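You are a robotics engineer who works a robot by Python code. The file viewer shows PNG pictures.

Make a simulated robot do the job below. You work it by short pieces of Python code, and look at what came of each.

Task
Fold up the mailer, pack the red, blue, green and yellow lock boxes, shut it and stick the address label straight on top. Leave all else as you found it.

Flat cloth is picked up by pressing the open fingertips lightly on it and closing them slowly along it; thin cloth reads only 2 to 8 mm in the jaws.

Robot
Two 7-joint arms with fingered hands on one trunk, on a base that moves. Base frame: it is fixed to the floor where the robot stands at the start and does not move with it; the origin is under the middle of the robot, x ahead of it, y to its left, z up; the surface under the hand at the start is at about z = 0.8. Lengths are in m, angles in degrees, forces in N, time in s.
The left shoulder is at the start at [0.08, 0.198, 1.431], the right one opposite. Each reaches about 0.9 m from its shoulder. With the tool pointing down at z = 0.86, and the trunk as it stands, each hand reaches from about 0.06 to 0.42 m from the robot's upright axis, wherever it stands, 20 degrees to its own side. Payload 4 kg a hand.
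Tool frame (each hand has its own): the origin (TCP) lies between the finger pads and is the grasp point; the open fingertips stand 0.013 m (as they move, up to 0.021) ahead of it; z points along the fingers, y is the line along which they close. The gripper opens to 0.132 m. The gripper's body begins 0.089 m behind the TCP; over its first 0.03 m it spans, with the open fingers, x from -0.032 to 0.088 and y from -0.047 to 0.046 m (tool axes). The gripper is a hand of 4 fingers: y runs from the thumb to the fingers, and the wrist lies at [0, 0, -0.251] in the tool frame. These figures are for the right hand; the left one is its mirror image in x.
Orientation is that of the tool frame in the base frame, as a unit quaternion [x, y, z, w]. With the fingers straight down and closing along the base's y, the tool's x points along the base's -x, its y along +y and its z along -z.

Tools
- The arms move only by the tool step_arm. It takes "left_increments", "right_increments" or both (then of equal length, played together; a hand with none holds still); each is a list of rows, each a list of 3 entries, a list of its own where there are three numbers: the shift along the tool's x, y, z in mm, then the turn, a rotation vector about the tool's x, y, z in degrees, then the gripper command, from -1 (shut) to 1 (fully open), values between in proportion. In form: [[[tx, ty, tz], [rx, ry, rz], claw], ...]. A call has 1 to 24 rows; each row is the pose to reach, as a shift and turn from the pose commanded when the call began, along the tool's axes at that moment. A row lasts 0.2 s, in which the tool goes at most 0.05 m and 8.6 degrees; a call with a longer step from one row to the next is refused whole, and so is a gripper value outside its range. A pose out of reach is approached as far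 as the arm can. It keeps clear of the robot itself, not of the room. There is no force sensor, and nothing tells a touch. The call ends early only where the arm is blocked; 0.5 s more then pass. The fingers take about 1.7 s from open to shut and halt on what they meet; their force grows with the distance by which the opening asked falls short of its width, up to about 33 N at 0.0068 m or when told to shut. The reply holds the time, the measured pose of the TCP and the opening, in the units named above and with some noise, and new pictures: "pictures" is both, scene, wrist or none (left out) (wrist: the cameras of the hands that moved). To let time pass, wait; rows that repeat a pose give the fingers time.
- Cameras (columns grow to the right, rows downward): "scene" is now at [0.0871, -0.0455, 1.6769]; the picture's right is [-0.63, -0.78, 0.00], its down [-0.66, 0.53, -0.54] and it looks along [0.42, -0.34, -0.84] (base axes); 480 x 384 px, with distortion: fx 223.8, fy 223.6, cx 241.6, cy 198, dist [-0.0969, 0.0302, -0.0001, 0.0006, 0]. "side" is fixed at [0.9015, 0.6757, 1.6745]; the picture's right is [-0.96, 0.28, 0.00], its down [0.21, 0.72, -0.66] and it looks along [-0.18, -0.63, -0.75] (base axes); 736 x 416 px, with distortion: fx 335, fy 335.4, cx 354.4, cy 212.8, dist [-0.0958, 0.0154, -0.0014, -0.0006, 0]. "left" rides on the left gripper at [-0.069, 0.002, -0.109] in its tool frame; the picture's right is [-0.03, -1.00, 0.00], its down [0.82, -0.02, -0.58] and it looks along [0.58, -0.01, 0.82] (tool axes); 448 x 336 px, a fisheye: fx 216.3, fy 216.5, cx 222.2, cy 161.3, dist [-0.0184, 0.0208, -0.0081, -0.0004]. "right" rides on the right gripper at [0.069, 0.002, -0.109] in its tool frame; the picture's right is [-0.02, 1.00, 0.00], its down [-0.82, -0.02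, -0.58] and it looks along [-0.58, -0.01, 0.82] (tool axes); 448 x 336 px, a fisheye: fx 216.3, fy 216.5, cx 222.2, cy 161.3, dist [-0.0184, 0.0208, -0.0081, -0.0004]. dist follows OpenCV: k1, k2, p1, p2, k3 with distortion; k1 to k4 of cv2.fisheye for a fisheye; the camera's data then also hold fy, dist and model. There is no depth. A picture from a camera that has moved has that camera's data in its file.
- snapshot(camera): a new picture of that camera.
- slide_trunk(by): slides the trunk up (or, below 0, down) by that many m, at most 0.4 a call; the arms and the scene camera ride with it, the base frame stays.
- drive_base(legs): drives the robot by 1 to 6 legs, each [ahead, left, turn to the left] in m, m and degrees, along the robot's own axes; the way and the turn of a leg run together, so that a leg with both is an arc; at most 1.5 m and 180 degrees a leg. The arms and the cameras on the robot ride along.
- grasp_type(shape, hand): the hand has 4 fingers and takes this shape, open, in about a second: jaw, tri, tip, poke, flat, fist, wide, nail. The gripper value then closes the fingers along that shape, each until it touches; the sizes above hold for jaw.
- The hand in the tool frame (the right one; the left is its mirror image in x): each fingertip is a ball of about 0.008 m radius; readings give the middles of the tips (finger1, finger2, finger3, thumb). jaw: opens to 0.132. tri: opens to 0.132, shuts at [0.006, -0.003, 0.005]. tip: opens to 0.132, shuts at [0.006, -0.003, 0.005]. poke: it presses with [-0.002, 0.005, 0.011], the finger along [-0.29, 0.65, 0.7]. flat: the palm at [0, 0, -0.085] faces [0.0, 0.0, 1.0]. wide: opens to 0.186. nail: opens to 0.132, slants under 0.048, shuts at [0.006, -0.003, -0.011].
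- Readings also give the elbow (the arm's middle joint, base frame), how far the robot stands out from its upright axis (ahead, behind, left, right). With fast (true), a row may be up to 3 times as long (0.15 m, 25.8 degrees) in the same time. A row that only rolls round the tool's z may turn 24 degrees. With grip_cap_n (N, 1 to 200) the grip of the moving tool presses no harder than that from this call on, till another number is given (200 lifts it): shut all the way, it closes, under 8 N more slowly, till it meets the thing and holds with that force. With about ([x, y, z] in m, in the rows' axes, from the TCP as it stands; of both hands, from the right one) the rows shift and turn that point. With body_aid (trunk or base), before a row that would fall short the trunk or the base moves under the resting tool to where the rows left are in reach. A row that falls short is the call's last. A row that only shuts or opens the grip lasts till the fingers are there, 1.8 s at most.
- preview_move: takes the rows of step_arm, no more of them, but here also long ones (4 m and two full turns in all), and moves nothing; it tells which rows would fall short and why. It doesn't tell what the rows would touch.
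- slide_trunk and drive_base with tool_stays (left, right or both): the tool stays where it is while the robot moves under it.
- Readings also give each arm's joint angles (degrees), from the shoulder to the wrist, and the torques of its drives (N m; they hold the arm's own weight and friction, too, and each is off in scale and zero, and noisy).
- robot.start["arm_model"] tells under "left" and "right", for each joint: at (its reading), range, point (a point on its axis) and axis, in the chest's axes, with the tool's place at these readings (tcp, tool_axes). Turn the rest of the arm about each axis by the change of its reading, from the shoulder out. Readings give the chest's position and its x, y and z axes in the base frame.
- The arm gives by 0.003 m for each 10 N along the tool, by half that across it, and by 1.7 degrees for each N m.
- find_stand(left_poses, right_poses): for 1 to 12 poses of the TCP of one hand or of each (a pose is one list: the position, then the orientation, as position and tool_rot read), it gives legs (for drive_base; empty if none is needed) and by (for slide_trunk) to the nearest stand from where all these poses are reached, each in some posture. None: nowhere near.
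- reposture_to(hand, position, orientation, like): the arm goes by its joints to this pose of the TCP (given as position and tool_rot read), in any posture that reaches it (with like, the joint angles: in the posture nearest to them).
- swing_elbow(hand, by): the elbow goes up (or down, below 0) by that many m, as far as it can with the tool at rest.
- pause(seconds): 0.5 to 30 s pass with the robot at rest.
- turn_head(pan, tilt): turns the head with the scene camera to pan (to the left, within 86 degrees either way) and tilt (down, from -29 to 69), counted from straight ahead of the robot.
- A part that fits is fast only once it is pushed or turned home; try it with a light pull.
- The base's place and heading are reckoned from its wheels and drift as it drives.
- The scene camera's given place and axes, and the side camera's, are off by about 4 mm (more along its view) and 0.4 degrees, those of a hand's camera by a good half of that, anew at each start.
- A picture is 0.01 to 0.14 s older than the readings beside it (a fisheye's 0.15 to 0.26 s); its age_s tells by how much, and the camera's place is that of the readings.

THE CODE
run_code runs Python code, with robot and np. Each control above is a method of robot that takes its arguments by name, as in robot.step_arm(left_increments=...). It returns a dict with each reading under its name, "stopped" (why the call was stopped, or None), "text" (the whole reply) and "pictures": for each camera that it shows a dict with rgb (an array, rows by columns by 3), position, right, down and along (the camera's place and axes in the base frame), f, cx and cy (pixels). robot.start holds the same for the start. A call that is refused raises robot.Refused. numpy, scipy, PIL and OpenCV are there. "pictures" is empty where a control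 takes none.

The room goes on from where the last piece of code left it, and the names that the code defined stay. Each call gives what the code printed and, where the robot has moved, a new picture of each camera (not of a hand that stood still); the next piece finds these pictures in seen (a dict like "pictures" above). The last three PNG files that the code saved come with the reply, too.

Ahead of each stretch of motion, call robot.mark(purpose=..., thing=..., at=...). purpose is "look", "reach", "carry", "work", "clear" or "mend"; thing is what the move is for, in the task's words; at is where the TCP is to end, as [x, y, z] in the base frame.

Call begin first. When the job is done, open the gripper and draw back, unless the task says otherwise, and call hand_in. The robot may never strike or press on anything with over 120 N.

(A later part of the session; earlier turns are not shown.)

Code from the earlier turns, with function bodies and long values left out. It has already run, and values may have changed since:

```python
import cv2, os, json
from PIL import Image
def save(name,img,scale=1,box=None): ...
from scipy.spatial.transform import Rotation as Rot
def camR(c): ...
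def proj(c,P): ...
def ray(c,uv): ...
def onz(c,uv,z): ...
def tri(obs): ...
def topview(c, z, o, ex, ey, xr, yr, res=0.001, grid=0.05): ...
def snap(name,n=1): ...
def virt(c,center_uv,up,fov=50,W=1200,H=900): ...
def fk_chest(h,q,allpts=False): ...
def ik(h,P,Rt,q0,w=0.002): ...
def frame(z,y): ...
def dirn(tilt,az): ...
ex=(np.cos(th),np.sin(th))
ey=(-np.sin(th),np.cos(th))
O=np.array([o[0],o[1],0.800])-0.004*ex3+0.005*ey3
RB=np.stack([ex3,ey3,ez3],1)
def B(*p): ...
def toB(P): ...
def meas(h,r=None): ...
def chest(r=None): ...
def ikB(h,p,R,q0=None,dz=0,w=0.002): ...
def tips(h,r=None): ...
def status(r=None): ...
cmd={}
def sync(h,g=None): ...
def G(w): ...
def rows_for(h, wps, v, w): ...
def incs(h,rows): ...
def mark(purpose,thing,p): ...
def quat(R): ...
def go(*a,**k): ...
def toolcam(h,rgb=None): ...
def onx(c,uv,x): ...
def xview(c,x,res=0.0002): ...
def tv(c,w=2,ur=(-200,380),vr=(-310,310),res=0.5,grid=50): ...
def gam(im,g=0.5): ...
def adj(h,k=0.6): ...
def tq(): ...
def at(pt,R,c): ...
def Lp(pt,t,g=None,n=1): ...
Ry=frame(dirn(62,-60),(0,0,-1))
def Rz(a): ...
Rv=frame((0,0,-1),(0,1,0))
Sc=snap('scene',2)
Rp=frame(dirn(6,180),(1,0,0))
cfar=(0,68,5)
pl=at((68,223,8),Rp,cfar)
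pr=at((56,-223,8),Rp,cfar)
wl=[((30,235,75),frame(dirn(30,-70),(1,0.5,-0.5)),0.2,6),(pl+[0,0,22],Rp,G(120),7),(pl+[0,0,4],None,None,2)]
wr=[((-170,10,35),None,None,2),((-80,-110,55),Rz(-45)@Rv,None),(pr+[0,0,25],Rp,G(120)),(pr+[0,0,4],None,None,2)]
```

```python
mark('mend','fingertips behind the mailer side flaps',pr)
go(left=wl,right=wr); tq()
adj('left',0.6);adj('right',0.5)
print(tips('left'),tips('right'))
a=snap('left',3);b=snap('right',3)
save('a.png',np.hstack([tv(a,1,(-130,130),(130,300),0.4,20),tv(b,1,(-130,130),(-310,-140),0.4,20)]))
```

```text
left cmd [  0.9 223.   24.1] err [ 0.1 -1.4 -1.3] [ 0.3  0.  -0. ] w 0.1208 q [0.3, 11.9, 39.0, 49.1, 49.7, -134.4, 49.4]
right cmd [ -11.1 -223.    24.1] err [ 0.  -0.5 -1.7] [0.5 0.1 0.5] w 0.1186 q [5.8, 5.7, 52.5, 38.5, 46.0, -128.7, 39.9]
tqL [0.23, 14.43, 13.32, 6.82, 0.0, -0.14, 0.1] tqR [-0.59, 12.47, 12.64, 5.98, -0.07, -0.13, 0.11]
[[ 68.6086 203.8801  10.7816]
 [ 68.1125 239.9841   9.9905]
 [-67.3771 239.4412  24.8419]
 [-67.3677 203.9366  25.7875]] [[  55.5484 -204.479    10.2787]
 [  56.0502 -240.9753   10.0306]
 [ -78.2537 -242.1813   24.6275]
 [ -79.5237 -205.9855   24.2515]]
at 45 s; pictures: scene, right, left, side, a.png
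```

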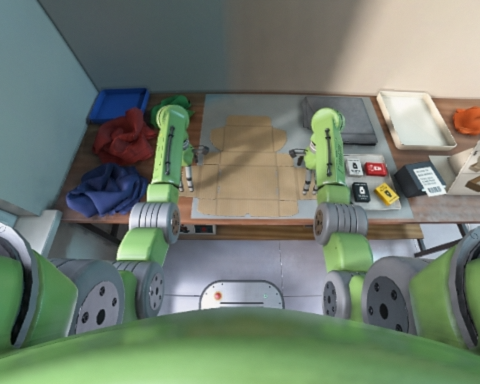

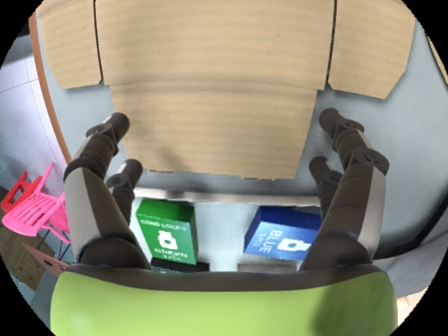

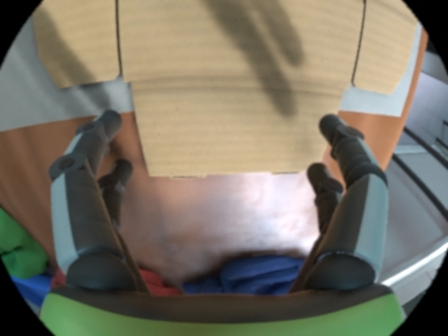

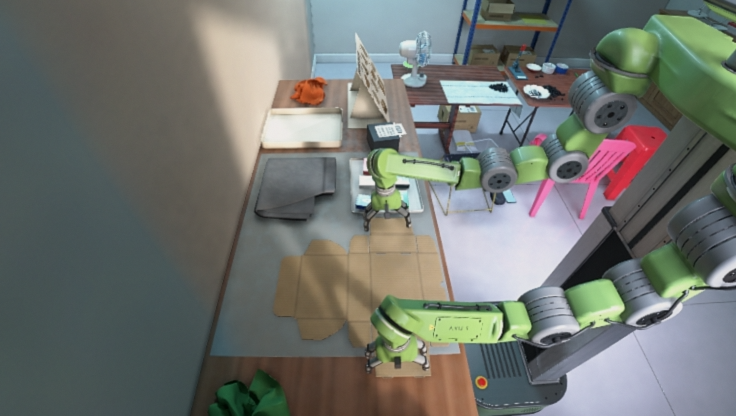

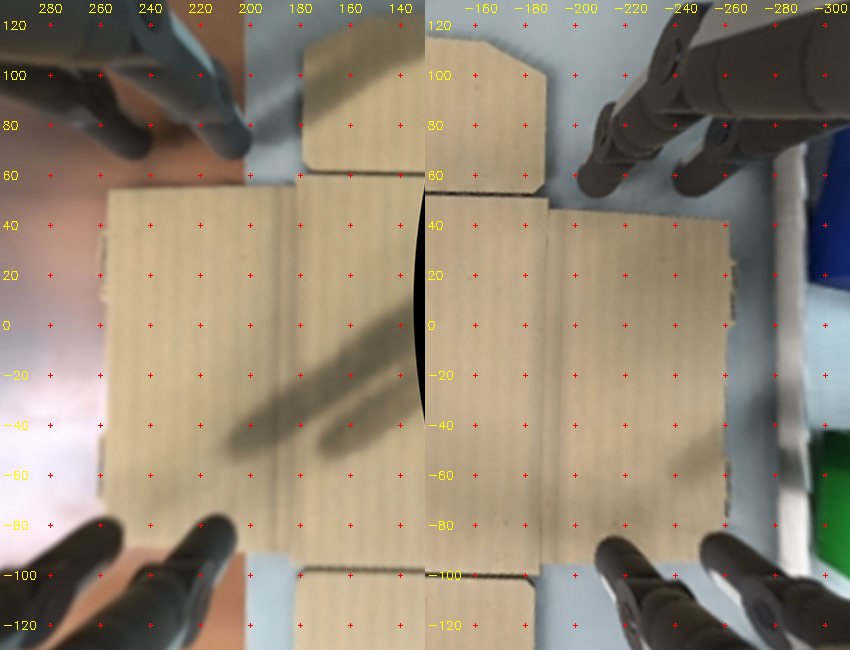

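```python
mark('work','slide the mailer blank over the table edge',at((-71,-208,7),Rp,cfar))
go(left=[(at((64,223,6.3),Rp,cfar),Rp,None,2)],right=[(at((54,-223,6.8),Rp,cfar),Rp,None,2)]);tq()
go(left=[(at((55,223,6.3),Rp,cfar),Rp,None,2),(at((-71,238,6.3),Rp,cfar),Rp,None,9)],right=[(at((45,-223,6.8),Rp,cfar),Rp,None,2),(at((-71,-208,6.8),Rp,cfar),Rp,None,9)]);tq()
print(tips('left'),tips('right'))
a=snap('left',3);b=snap('right',3)
save('a.png',np.hstack([tv(a,2,(-260,0),(130,300),0.4,20),tv(b,2,(-260,0),(-310,-110),0.4,20)]))
```

```text
left cmd [ -3.1 223.   18.4] err [-0.2 -0.6  1.7] [ 0.3 -0.3 -0.2] w 0.1208 q [0.4, 10.9, 39.0, 50.0, 49.3, -133.8, 48.9]
right cmd [ -13.1 -223.    18.9] err [ 0.8 -0.3  1.6] [-0.1 -0.1 -0.1] w 0.1186 q [5.5, 5.0, 52.5, 39.0, 45.1, -128.1, 40.3]
tqL [0.01, 13.75, 12.25, 6.46, -0.11, -0.1, 0.08] tqR [-0.43, 11.51, 11.81, 6.03, 0.06, -0.28, 0.07]
left cmd [-138.1  238.    18.4] err [-1.   0.4  1.1] [ 0.1 -0.3 -0.2] w 0.1199 q [3.0, -24.8, 58.3, 71.3, 55.7, -143.0, 53.0]
right cmd [-138.1 -208.    18.9] err [-0.8 -0.2  0.7] [ 0.1 -0.3  0.1] w 0.1187 q [5.1, -31.1, 72.0, 59.2, 49.2, -134.0, 44.5]
tqL [0.12, 6.33, 10.46, 5.94, -0.15, -0.12, 0.06] tqR [-0.23, 6.31, 10.39, 5.79, -0.19, 0.03, 0.06]
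[[ -72.3756  219.7042    7.7144]
 [ -70.9379  256.2996    8.068 ]
 [-207.4189  256.3598   21.0935]
 [-207.5114  220.8575   22.1167]] [[ -72.9133 -190.5034    6.8599]
 [ -71.8507 -226.2026    7.8318]
 [-206.256  -226.431    21.514 ]
 [-207.2895 -190.232    20.8411]]
at 49 s; pictures: scene, right, left, side, a.png
```

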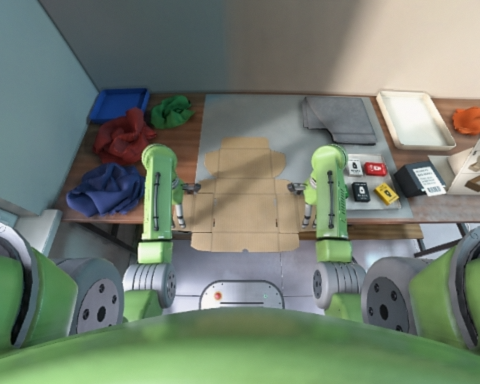

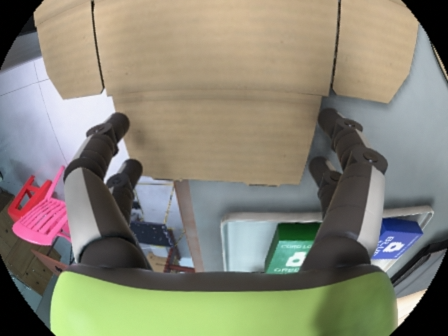

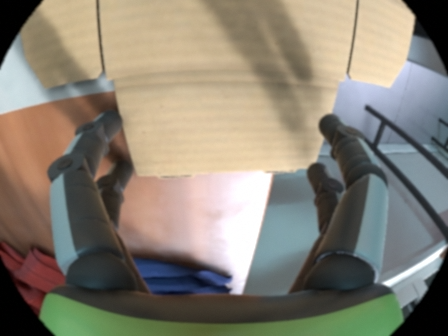

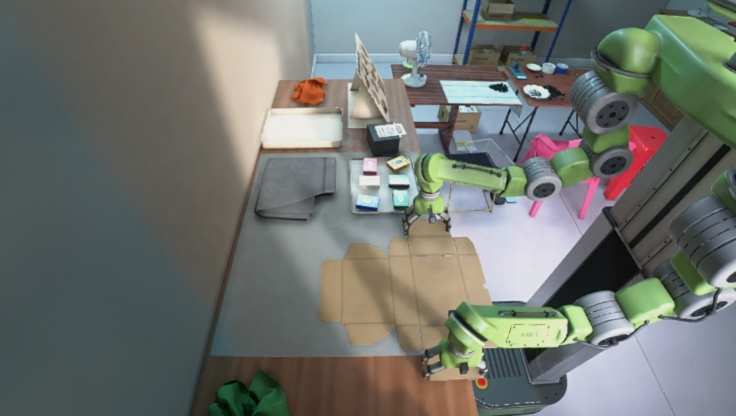

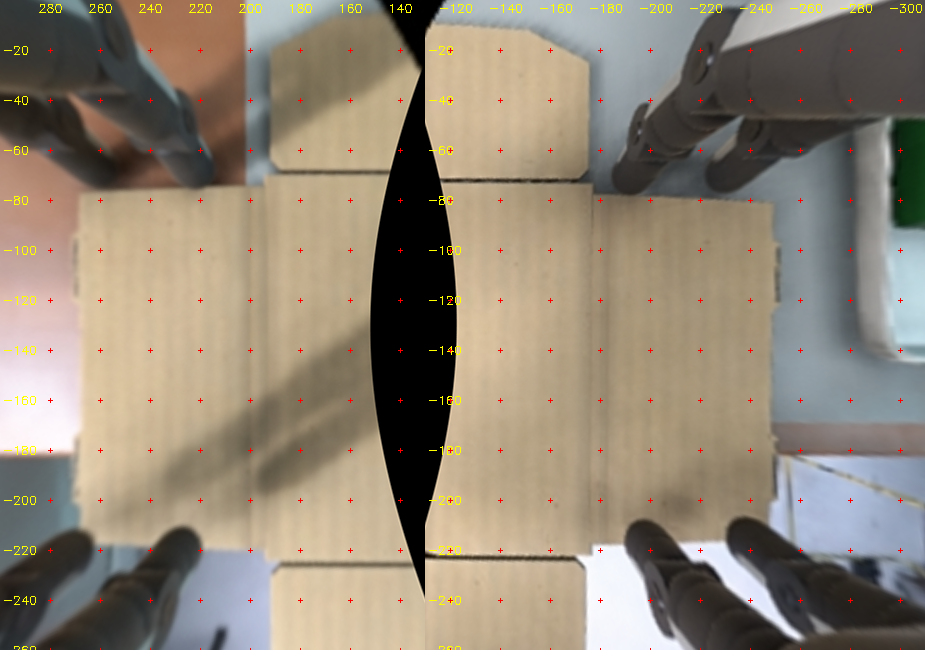

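```python
TE=-182.0  # table edge in the current frame
def rebase(du,dv,dyaw=0):
    global O,RB,ex,ey,TE
    d=np.array([du,dv,0.]); Q=Rz(dyaw)
    for h in cmd: cmd[h][0]=Q.T@(cmd[h][0]-d); cmd[h][1]=Q.T@cmd[h][1]
    O=B(d); RB=RB@Q; ex=RB[:2,0]; ey=RB[:2,1]; TE-=du
rebase(-147,9.5)
cnear=(0,-74,5)
Rk=frame(dirn(4,0),(1,0,0))
mark('reach','underside of the mailer lid',(190,215,55))
go(left=[(cmd['left'][0]+[8,0,35],None,None,2),((120,225,80),frame(dirn(30,-60),(1,0.6,-0.6)),0.0,6),((190,212,55),Ry,-1,7)],
   right=[(at((-60,-217,22),frame(dirn(2,180),(1,0,0)),cnear),frame(dirn(2,180),(1,0,0)),1.0,3),(at((-61,-217,14),Rk,cnear),Rk,1.0,3)])
mark('work','rock the mailer blank on the table edge',at((-61,-217,3),Rk,cnear))
go(right=[(at((-61,-217,3),Rk,cnear),Rk,1.0,4)]);tq()
print(tips('right'))
```

```text
left cmd [190. 212.  55.] err [ 1.  -0.  -0.4] [-0.3  0.  -0.4] w 0.0 q [25.9, -1.1, 54.3, 26.9, 93.3, -98.8, 113.2]
right cmd [  12.5 -217.    24.1] err [0.6 1.3 0.7] [ 0.1 -0.2  0. ] w 0.1305 q [5.7, -38.3, 68.7, 72.7, 43.1, -122.8, 37.0]
right cmd [  12.5 -217.    13.1] err [ 0.4 -0.1  1.9] [ 0.2  0.3 -0.1] w 0.1315 q [5.8, -37.4, 67.3, 71.9, 42.2, -121.3, 36.0]
tqL [-0.06, 12.17, 13.22, 6.6, 0.88, 0.25, 0.07] tqR [0.02, 3.37, 9.3, 5.24, -0.07, 0.0, 0.06]
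[[  87.0738 -198.8067   14.6913]
 [  87.5281 -235.1075   14.7115]
 [ -60.6239 -235.3202    4.532 ]
 [ -60.6054 -199.2213    4.9429]]
at 55 s; pictures: scene, right, left, side
```

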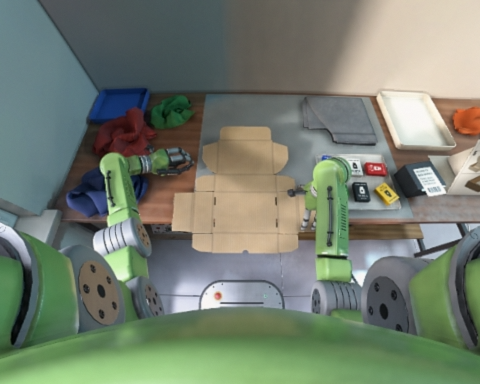

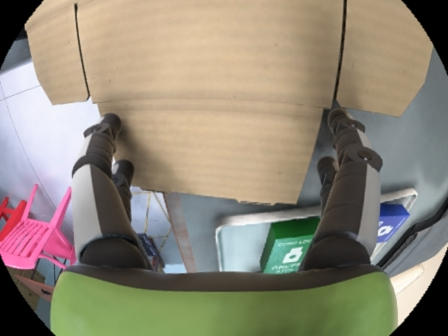

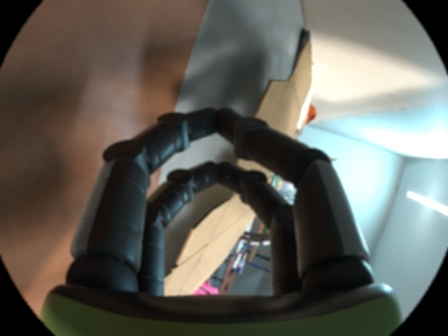

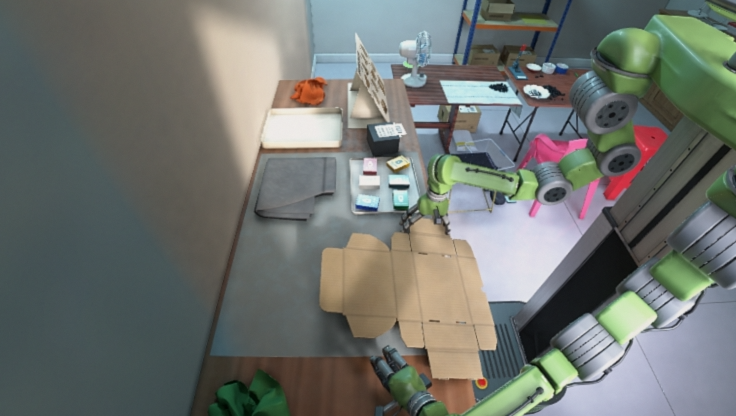

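```python
def Tr(*t): M=np.eye(4);M[:3,3]=t;return M
def Rm(ax,a): M=np.eye(4);M[:3,:3]=Rot.from_euler(ax,a,degrees=True).as_matrix();return M
DEF=dict(u=0,v=0,w=0,yaw=0,pitch=0,roll=0,F=0,Bk=0,lid=0,tuck=0,eFL=0,eFR=0,eBL=0,eBR=0,sL=0,sR=0,iL=0,iR=0,fL=0,fR=0)
HU,HV,HW=74.5,115.5,68.0
def model(**k):
    a=dict(DEF);a.update(k); out={}
    T0=Tr(a['u'],a['v'],1.5+a['w'])@Rm('z',a['yaw'])@Tr(TE,0,0)@Rm('y',-a['pitch'])@Tr(-TE,0,0)@Rm('x',a['roll'])
    def add(n,T,pts): out[n]=(np.c_[np.array(pts,float),np.zeros(len(pts)),np.ones(len(pts))]@T.T)[:,:3]
    add('base',T0,[(-HU,-HV),(HU,-HV),(HU,HV),(-HU,HV)])
    for nm,sg,key,hh in (('front',180,'F',67),('back',0,'Bk',68.5)):
        T=T0@Rm('z',sg)@Tr(HU,0,0)@Rm('y',-a[key]); add(nm,T,[(0,-113.5),(hh,-113.5),(hh,113.5),(0,113.5)])
        for s in (1,-1):
            side='L' if (s==1)==(sg==0) else 'R'; kk='e'+key[0]+side
            Te=T@Tr(0,s*113.5,0)@Rm('x',s*a[kk]); add(kk,Te,[(2,0),(2,s*67),(5,s*70),(49,s*70),(62,s*45),(65,0)])
        if nm=='back':
            Tl=T@Tr(hh,0,0)@Rm('y',-a['lid']); add('lid',Tl,[(0,-104),(145,-104),(145,104),(0,104)])
            Tt=Tl@Tr(145,0,0)@Rm('y',-a['tuck']); add('tuck',Tt,[(0,-100),(48,-100),(59,-96),(63,-85),(63,85),(59,96),(48,100),(0,100)])
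            for s,kk in ((1,'fL'),(-1,'fR')):
                add(kk,Tl@Tr(0,s*104,0)@Rm('x',s*a[kk]),[(3,0),(10,s*16),(25,s*32),(65,s*59),(118,s*59),(139,0)])
    for sg,k1,k2 in ((90,'sL','iL'),(-90,'sR','iR')):
        T=T0@Rm('z',sg)@Tr(HV,0,0)@Rm('y',-a[k1]); add(k1,T,[(0,-74),(68.5,-74),(68.5,74),(0,74)])
        T=T@Tr(68.5,0,0)@Rm('y',-a[k2]/2)@Tr(8,0,0)@Rm('y',-a[k2]/2); add(k2,T,[(0,-70),(66,-69),(66,69),(0,70)])
    return out
def overlay(c,m,scale=3,box=None,g=0.8,col=(255,0,255),only=None):
    im=gam(c['rgb'],g); x0=y0=0
    if box: x0,y0,x1,y1=box; im=im[y0:y1,x0:x1]
    im=np.ascontiguousarray(cv2.resize(im,None,fx=scale,fy=scale,interpolation=cv2.INTER_CUBIC))
    for n,P_ in m.items():
        if only and n not in only: continue
        Q=np.vstack([P_,P_[:1]]); pts=np.vstack([np.linspace(a,b,max(2,int(np.linalg.norm(b-a)/4))) for a,b in zip(Q[:-1],Q[1:])])
        uv=(proj(c,B(pts))-[x0,y0]+0.5)*scale-0.5
        for x,y in uv:
            if 0<=x<im.shape[1] and 0<=y<im.shape[0]: cv2.circle(im,(int(round(x)),int(round(y))),1,col,-1)
    return im
OFF={'side':np.array([-6,1,0.]),'scene':np.array([4,1,0.]),'left':np.zeros(3),'right':np.zeros(3)}
def cam(name,n=3):
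    c=snap(name,n); c['position']=c['position']+RB@OFF[name]/1000; return c
Sd=cam('side');Sc=cam('scene');cL_=cam('left')
m=model(pitch=12)
Image.fromarray(overlay(Sd,m,5,(305,210,510,400))).save('a.png')
Image.fromarray(overlay(Sc,m,6,(150,115,330,265))).save('b.png')
Image.fromarray(overlay(cL_,m,3)).save('c.png')
```

```text
at 55 s; pictures: a.png, b.png, c.png
```

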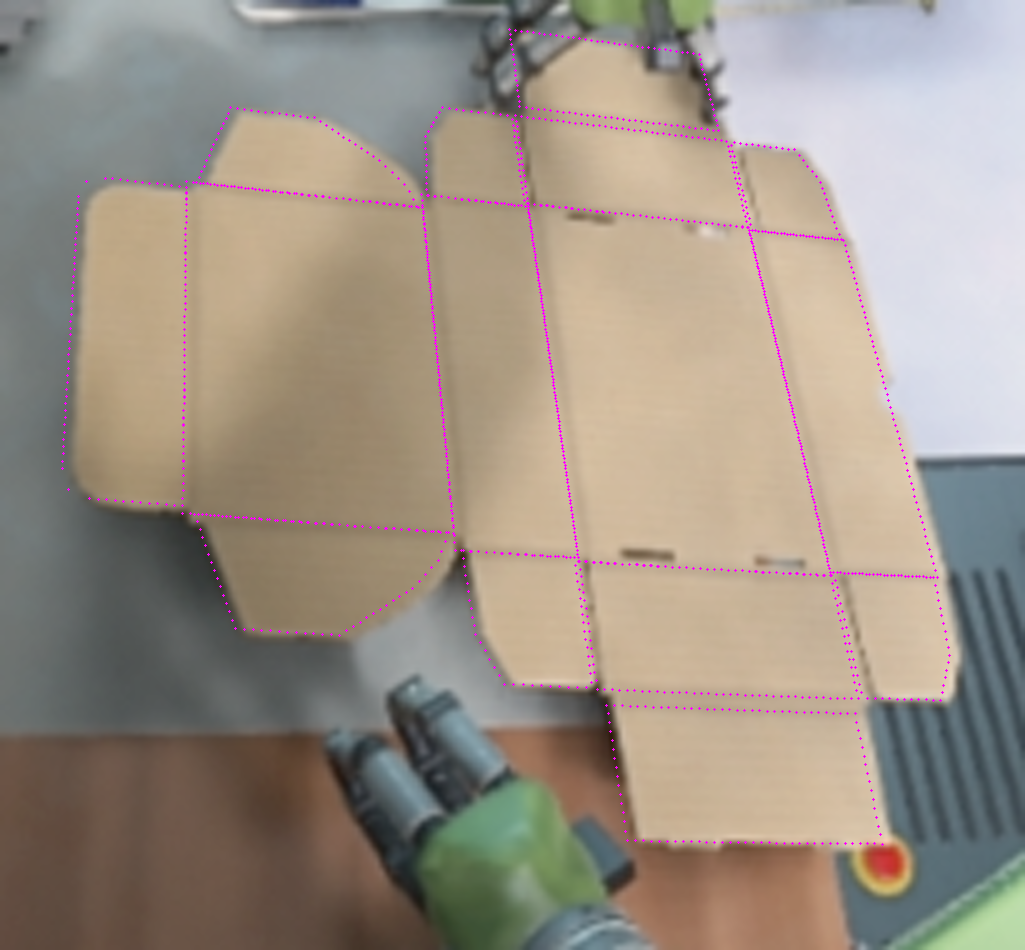

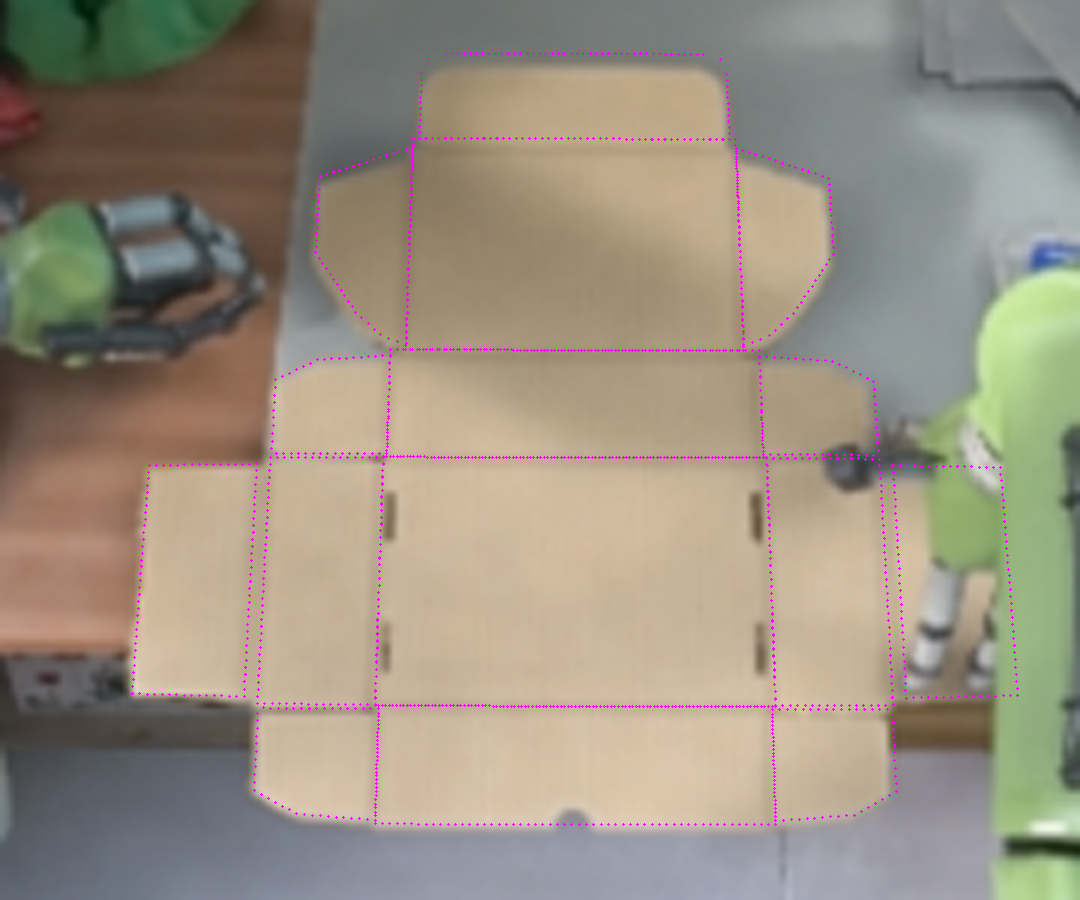

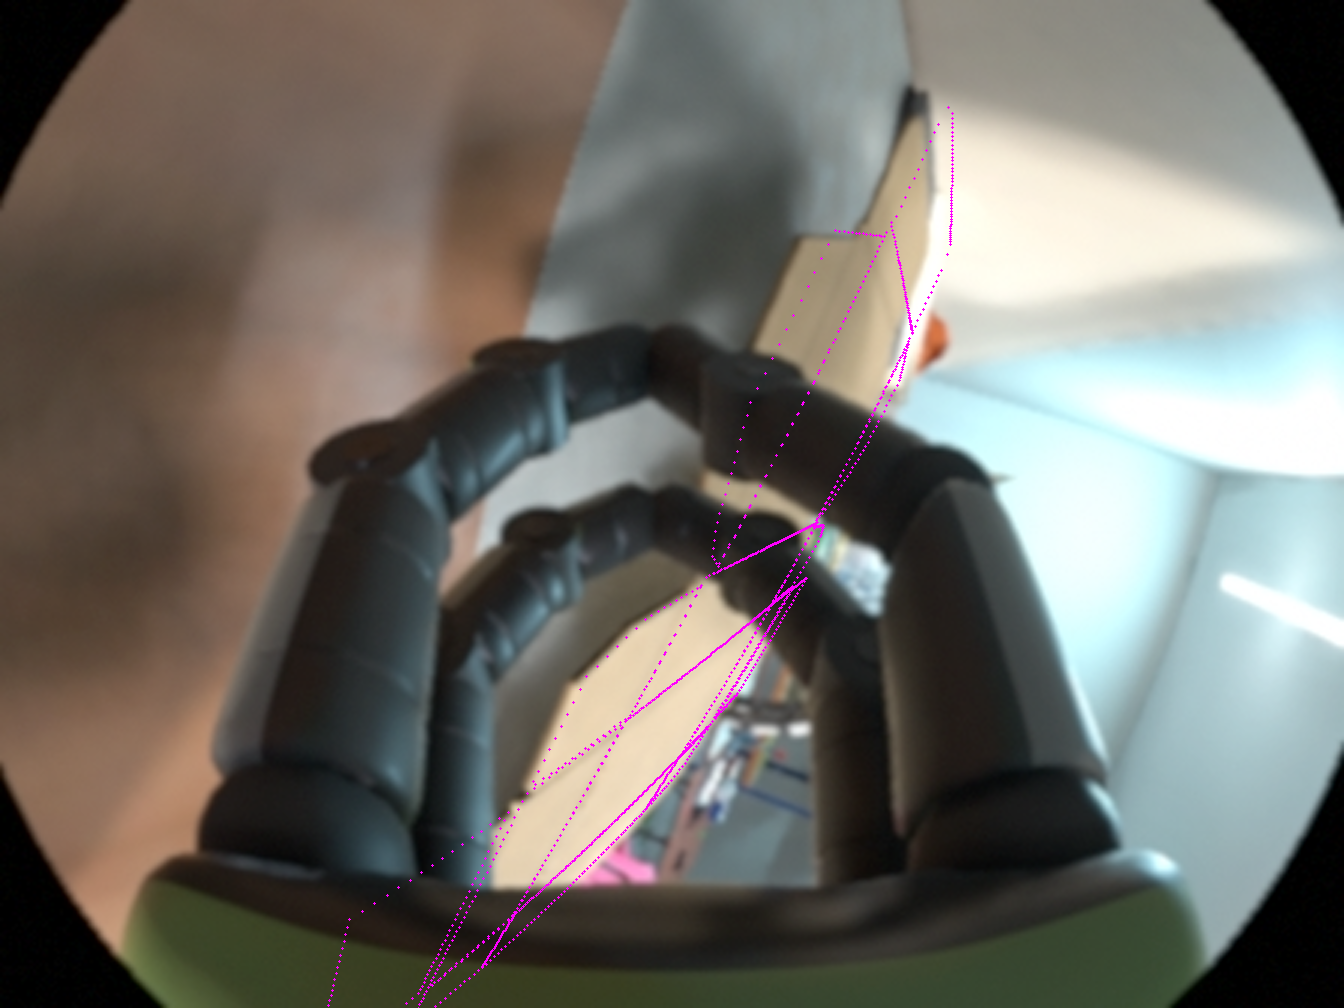

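```python
adj('left',0.5)
Rf=frame(dirn(62,-70),(0,0,-1))
mark('reach','mailer lid flap',(222,125,60))
go(left=[((205,190,48),Rf,G(40),4),((222,127,48),None,None,3),((222,125,62),None,None,2)],pictures='wrist')
print(tips('left'))
Rh=frame(dirn(45,0),(0,1,0))
wr=[(cmd['right'][0]+[0,0,14],None,None,3),(cmd['right'][0]+[0,15,55],None,None,2),((35,-100,80),frame(dirn(20,10),(1,1,0)),G(125)),((20,0,60),Rh,G(120)),((20,0,45),Rh,None)]
go(right=wr,preview=True)
```

```text
left cmd [222. 125.  62.] err [ 1.7 -0.4  1.1] [ 0.1 -0.   0.1] w 0.0397 q [14.7, 10.2, 47.1, 22.5, 92.3, -96.6, 112.6]
[[237.2854 138.9422  36.0563]
 [203.9041 125.9891  36.0134]
 [212.2975 101.8336  85.6169]
 [246.92   113.7257  85.354 ]]
20 rows; every row is in reach
right fingertips at the last pose, as now bent (base frame): [[0.558, 0.358, 0.829], [0.582, 0.351, 0.855], [0.543, 0.209, 0.854], [0.519, 0.215, 0.829]]
at 58 s; pictures: scene, left, side
```

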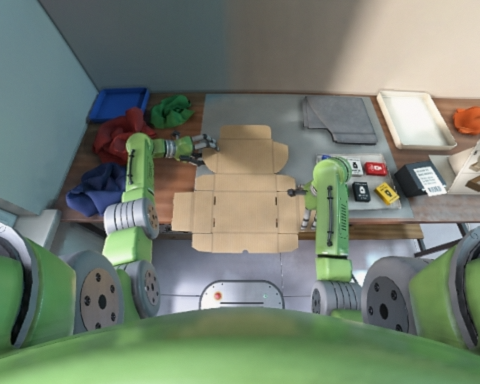

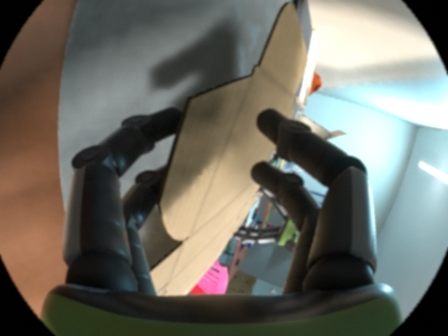

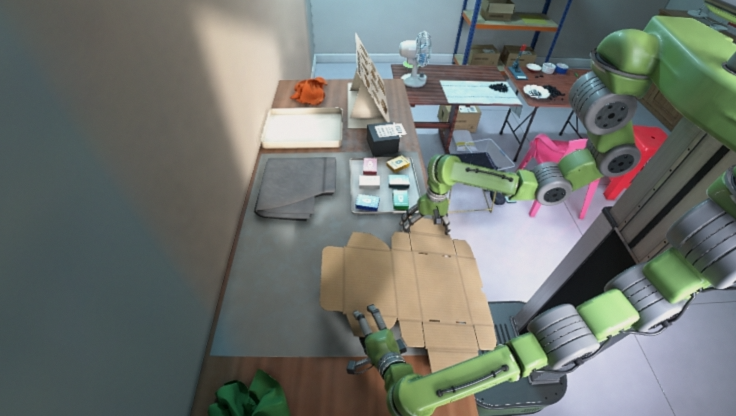

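```python
mark('reach','mailer base, to hold it down',(20,0,22))
wr=[(cmd['right'][0]+[0,0,14],None,None,3),(cmd['right'][0]+[0,0,55],None,None,2),((35,-100,85),frame(dirn(20,10),(1,1,0)),G(125)),((20,0,60),Rh,G(120)),((20,0,42),Rh,None)]
go(right=wr); adj('right',0.7); tq()
go(right=[((20,0,30),None,None,2),((20,0,21),None,None,3)]); tq(); print(tips('right'))
```

```text
right cmd [20.  0. 42.] err [-0.3 -0.   0.9] [-0.1 -0.1 -0. ] w 0.1193 q [-48.6, -40.5, 45.2, 94.8, -10.7, -82.8, -14.2]
tqL [-0.14, 14.77, 13.47, 6.61, 0.94, 0.25, 0.09] tqR [0.1, 2.21, 8.68, 6.85, -0.65, 0.25, 0.04]
right cmd [20.  0. 21.] err [0.8 0.5 6.2] [ 0.6 -0.3  0.1] w 0.1195 q [-48.4, -39.4, 43.4, 93.0, -12.4, -79.5, -13.6]
tqL [-0.25, 16.44, 14.37, 7.45, 1.41, 0.53, 0.12] tqR [-0.82, -2.39, 2.94, 1.54, 1.46, -0.02, -0.02]
[[ 12.3209  67.5274  10.5653]
 [ 36.9544  68.8159  36.9848]
 [ 36.6812 -67.7852  36.4498]
 [ 12.0451 -68.5763  10.3177]]
at 64 s; pictures: scene, right, side
```

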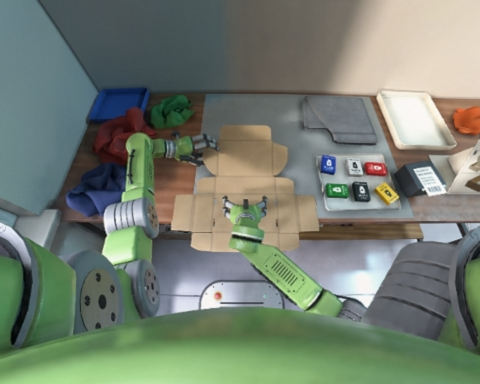

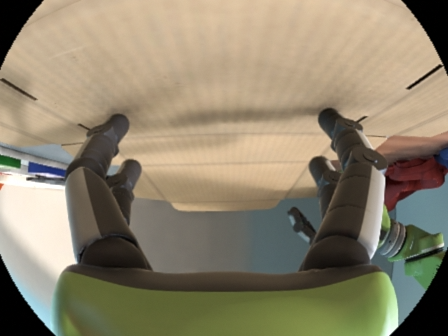

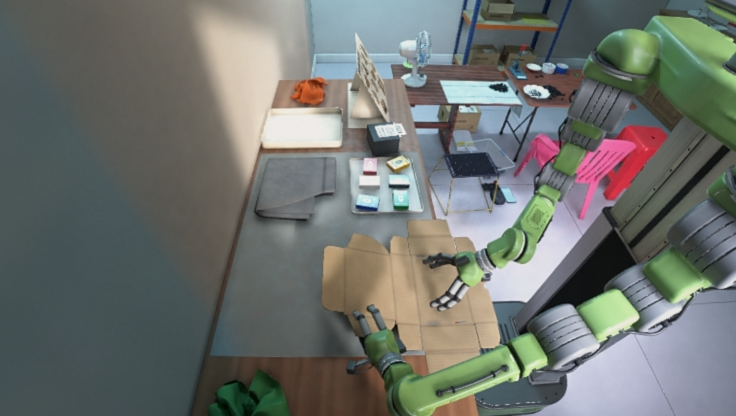

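```python
def Ry_(a): return Rot.from_euler('y',a,degrees=True).as_matrix()
def backpose(phi,a=156,n=17.5,v=124,g=None):
    s=np.clip((phi-16)/60,0,1); rho=phi-16*(1-np.clip((phi-16)/30,0,1))
    R=Ry_(-rho)@frame(dirn(62+10*s,-70-15*s),(0,0,-1))
    return (np.array([HU,v,1.5])+Ry_(-phi)@np.array([a,0,n]),R,g)
for phi in (30,60,90,120): print(phi,backpose(phi)[0],ikB('left',*backpose(phi)[:2]))
wl=[backpose(p) for p in np.arange(21,92,5)]
go(left=wl,preview=True)
```

```text
30 [200.85   124.      94.6554] (array([ 17.0952,  -0.69  ,  49.5889,  34.0189, 102.1342, -96.8113,  93.2606]), np.float64(1.972294077457841e-05), np.float64(1.204124849007567e-05))
60 [137.3446 124.     145.35  ] (array([  21.7108,  -11.782 ,   48.4129,   48.5716,  121.8954, -108.4443,   61.0736]), np.float64(3.823354203395703e-05), np.float64(2.5658917087240442e-05))
90 [ 57.  124.  157.5] (array([  26.5564,  -21.7694,   46.6689,   59.2095,  136.3707, -122.8151,   38.8497]), np.float64(5.501242906003456e-05), np.float64(3.2601116359137815e-05))
120 [-18.6554 124.     127.85  ] (array([  31.3888,  -24.6786,   40.7378,   57.2848,  154.6449, -143.6387,   15.9226]), np.float64(6.007064875413429e-05), np.float64(3.771942507195249e-05))
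20 rows; every row is in reach
left fingertips at the last pose, as now bent (base frame): [[0.642, 0.392, 0.977], [0.645, 0.388, 0.941], [0.586, 0.386, 0.941], [0.586, 0.389, 0.977]]
at 64 s; pictures: scene, side
```

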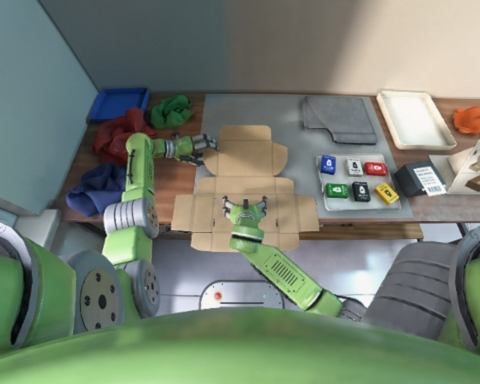

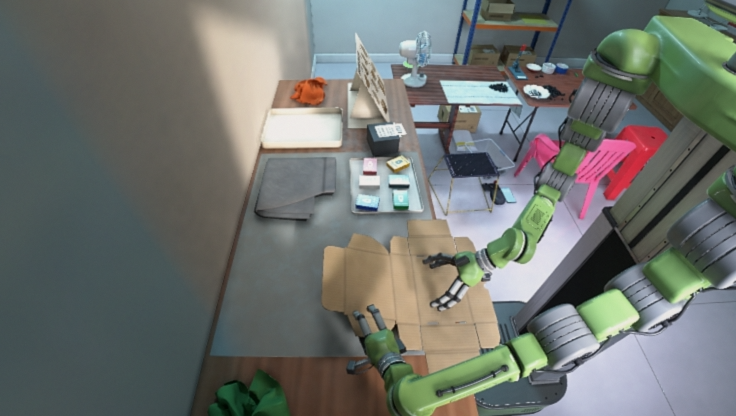

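```python
mark('work','fold up the mailer back wall',backpose(90)[0])
go(left=[backpose(p) for p in np.linspace(22,90,13)],w=8.5); tq(); print(tips('left'),tips('right'))
def show(m,side=(305,190,510,400),scene=(150,100,330,265),wrist=None):
    Image.fromarray(overlay(cam('side'),m,5,side)).save('a.png')
    Image.fromarray(overlay(cam('scene'),m,6,scene)).save('b.png')
    if wrist: Image.fromarray(overlay(cam(wrist),m,2.5)).save('c.png')
show(model(Bk=90),wrist='left')
```

```text
left cmd [ 57.  124.  157.5] err [-0.5 -0.2  2.5] [ 0.3  0.  -0.2] w 0.0392 q [26.7, -23.2, 49.4, 57.6, 136.3, -123.1, 38.6]
tqL [-0.64, 6.93, 10.03, 5.8, 0.91, 0.14, 0.19] tqR [-1.05, -2.35, 2.67, 1.67, 1.67, 0.25, 0.18]
[[ 84.6677 128.9953 177.3087]
 [ 84.7625 125.697  141.6589]
 [ 31.1716 109.1214 142.6549]
 [ 31.3495 111.3159 179.1975]] [[ 10.895   69.3763  10.4395]
 [ 36.7412  69.0261  36.2153]
 [ 36.703  -67.5719  37.3249]
 [ 11.7074 -67.121   10.9866]]
at 68 s; pictures: scene, left, side, a.png, b.png, c.png
```

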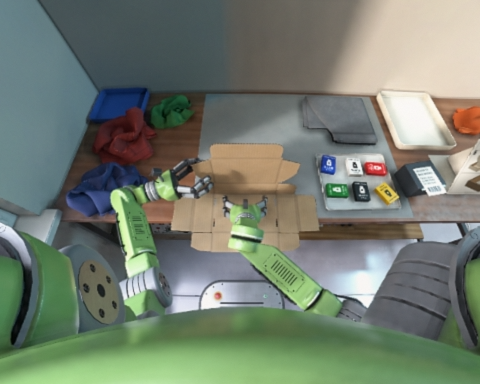

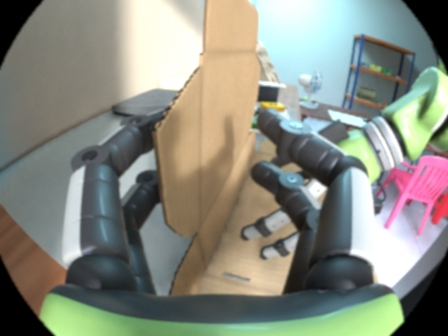

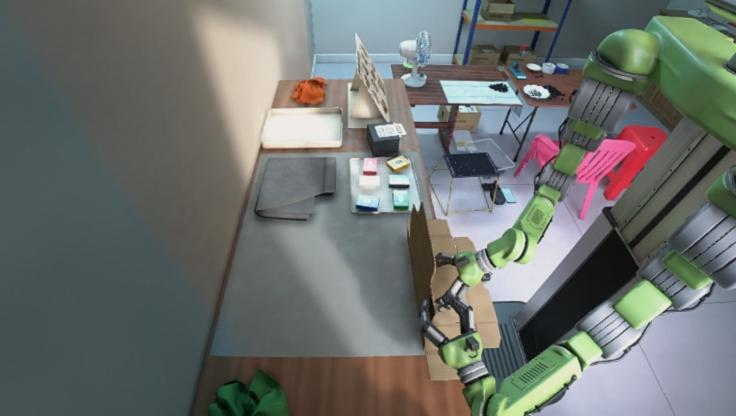

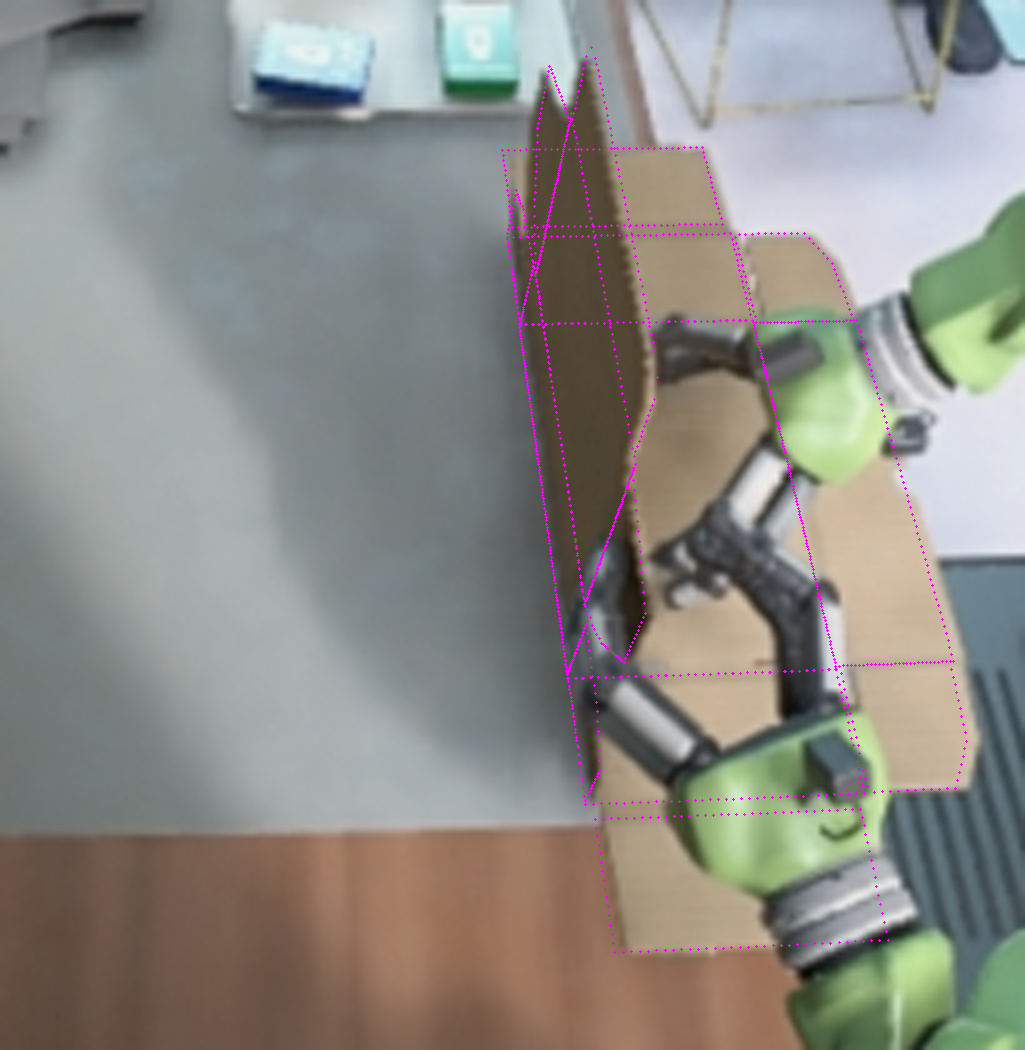

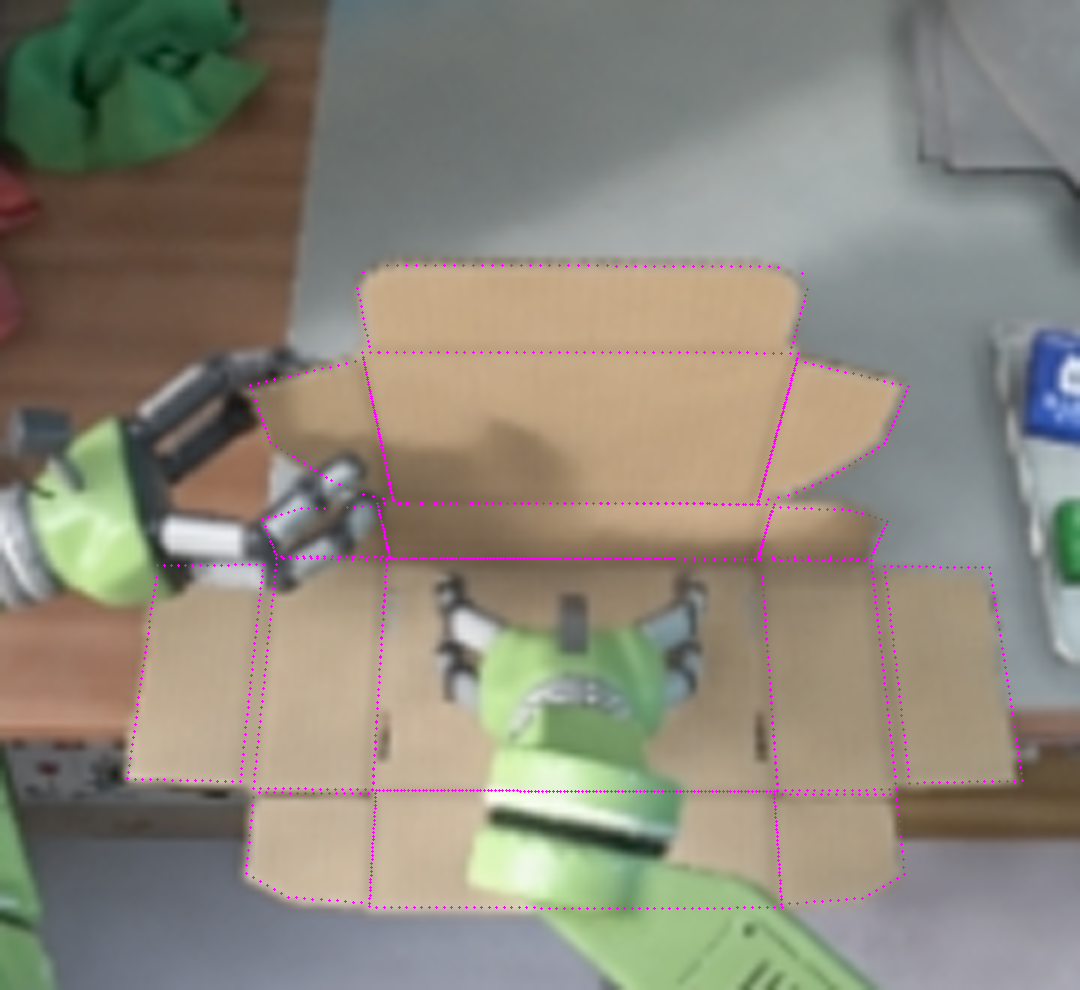

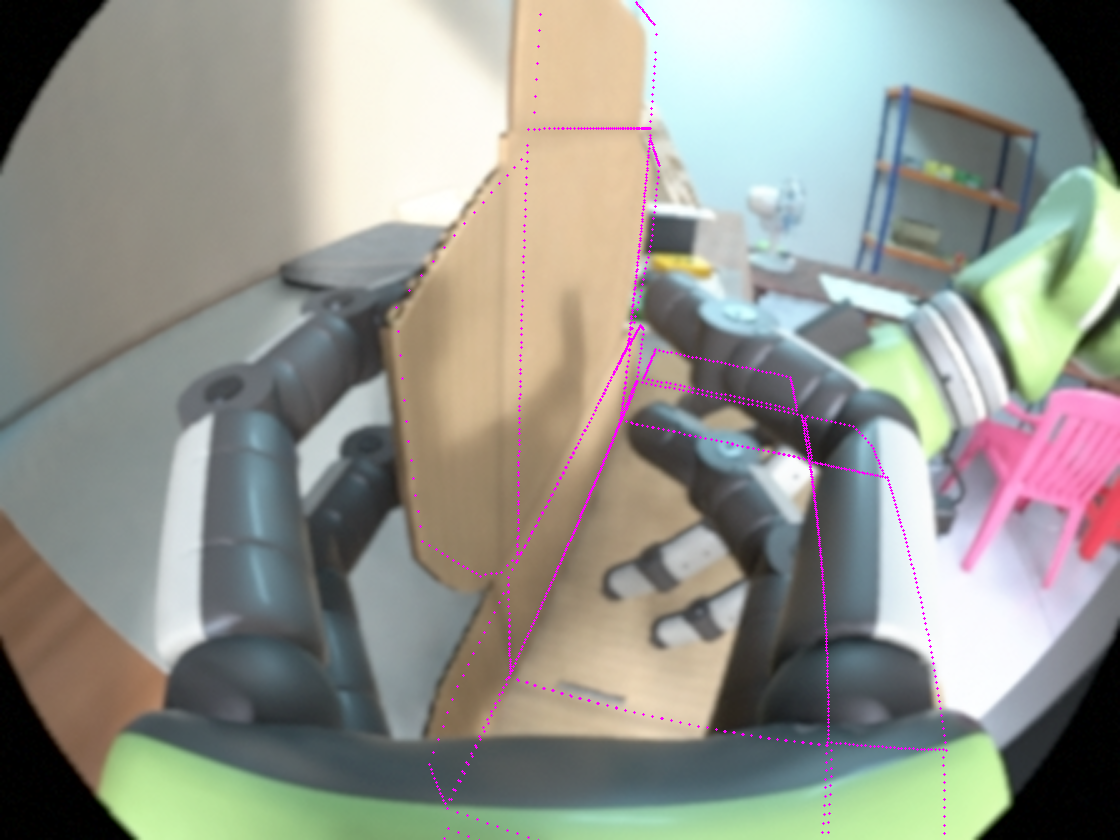

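```python
go(left=[backpose(p) for p in np.linspace(96,115,4)]+[backpose(115)]+[backpose(p) for p in np.linspace(109,86,5)],w=8.5); tq(); print(tips('left'))
show(model(Bk=86),wrist='left')
```

```text
left cmd [ 67.9 124.  158.3] err [-0.6 -1.5  1.4] [-0.2  0.2 -0. ] w 0.0394 q [25.8, -21.5, 49.0, 57.0, 134.5, -121.2, 42.2]
tqL [0.19, 7.21, 11.2, 6.51, 1.01, 0.44, 0.15] tqR [-0.62, -1.36, 2.46, 1.06, 1.44, 0.01, 0.19]
[[ 96.6551 127.9423 174.8685]
 [ 94.1743 124.3166 139.3368]
 [ 40.8538 107.6034 144.3687]
 [ 43.6751 110.1342 180.7808]]
at 71 s; pictures: scene, left, side, a.png, b.png, c.png
```

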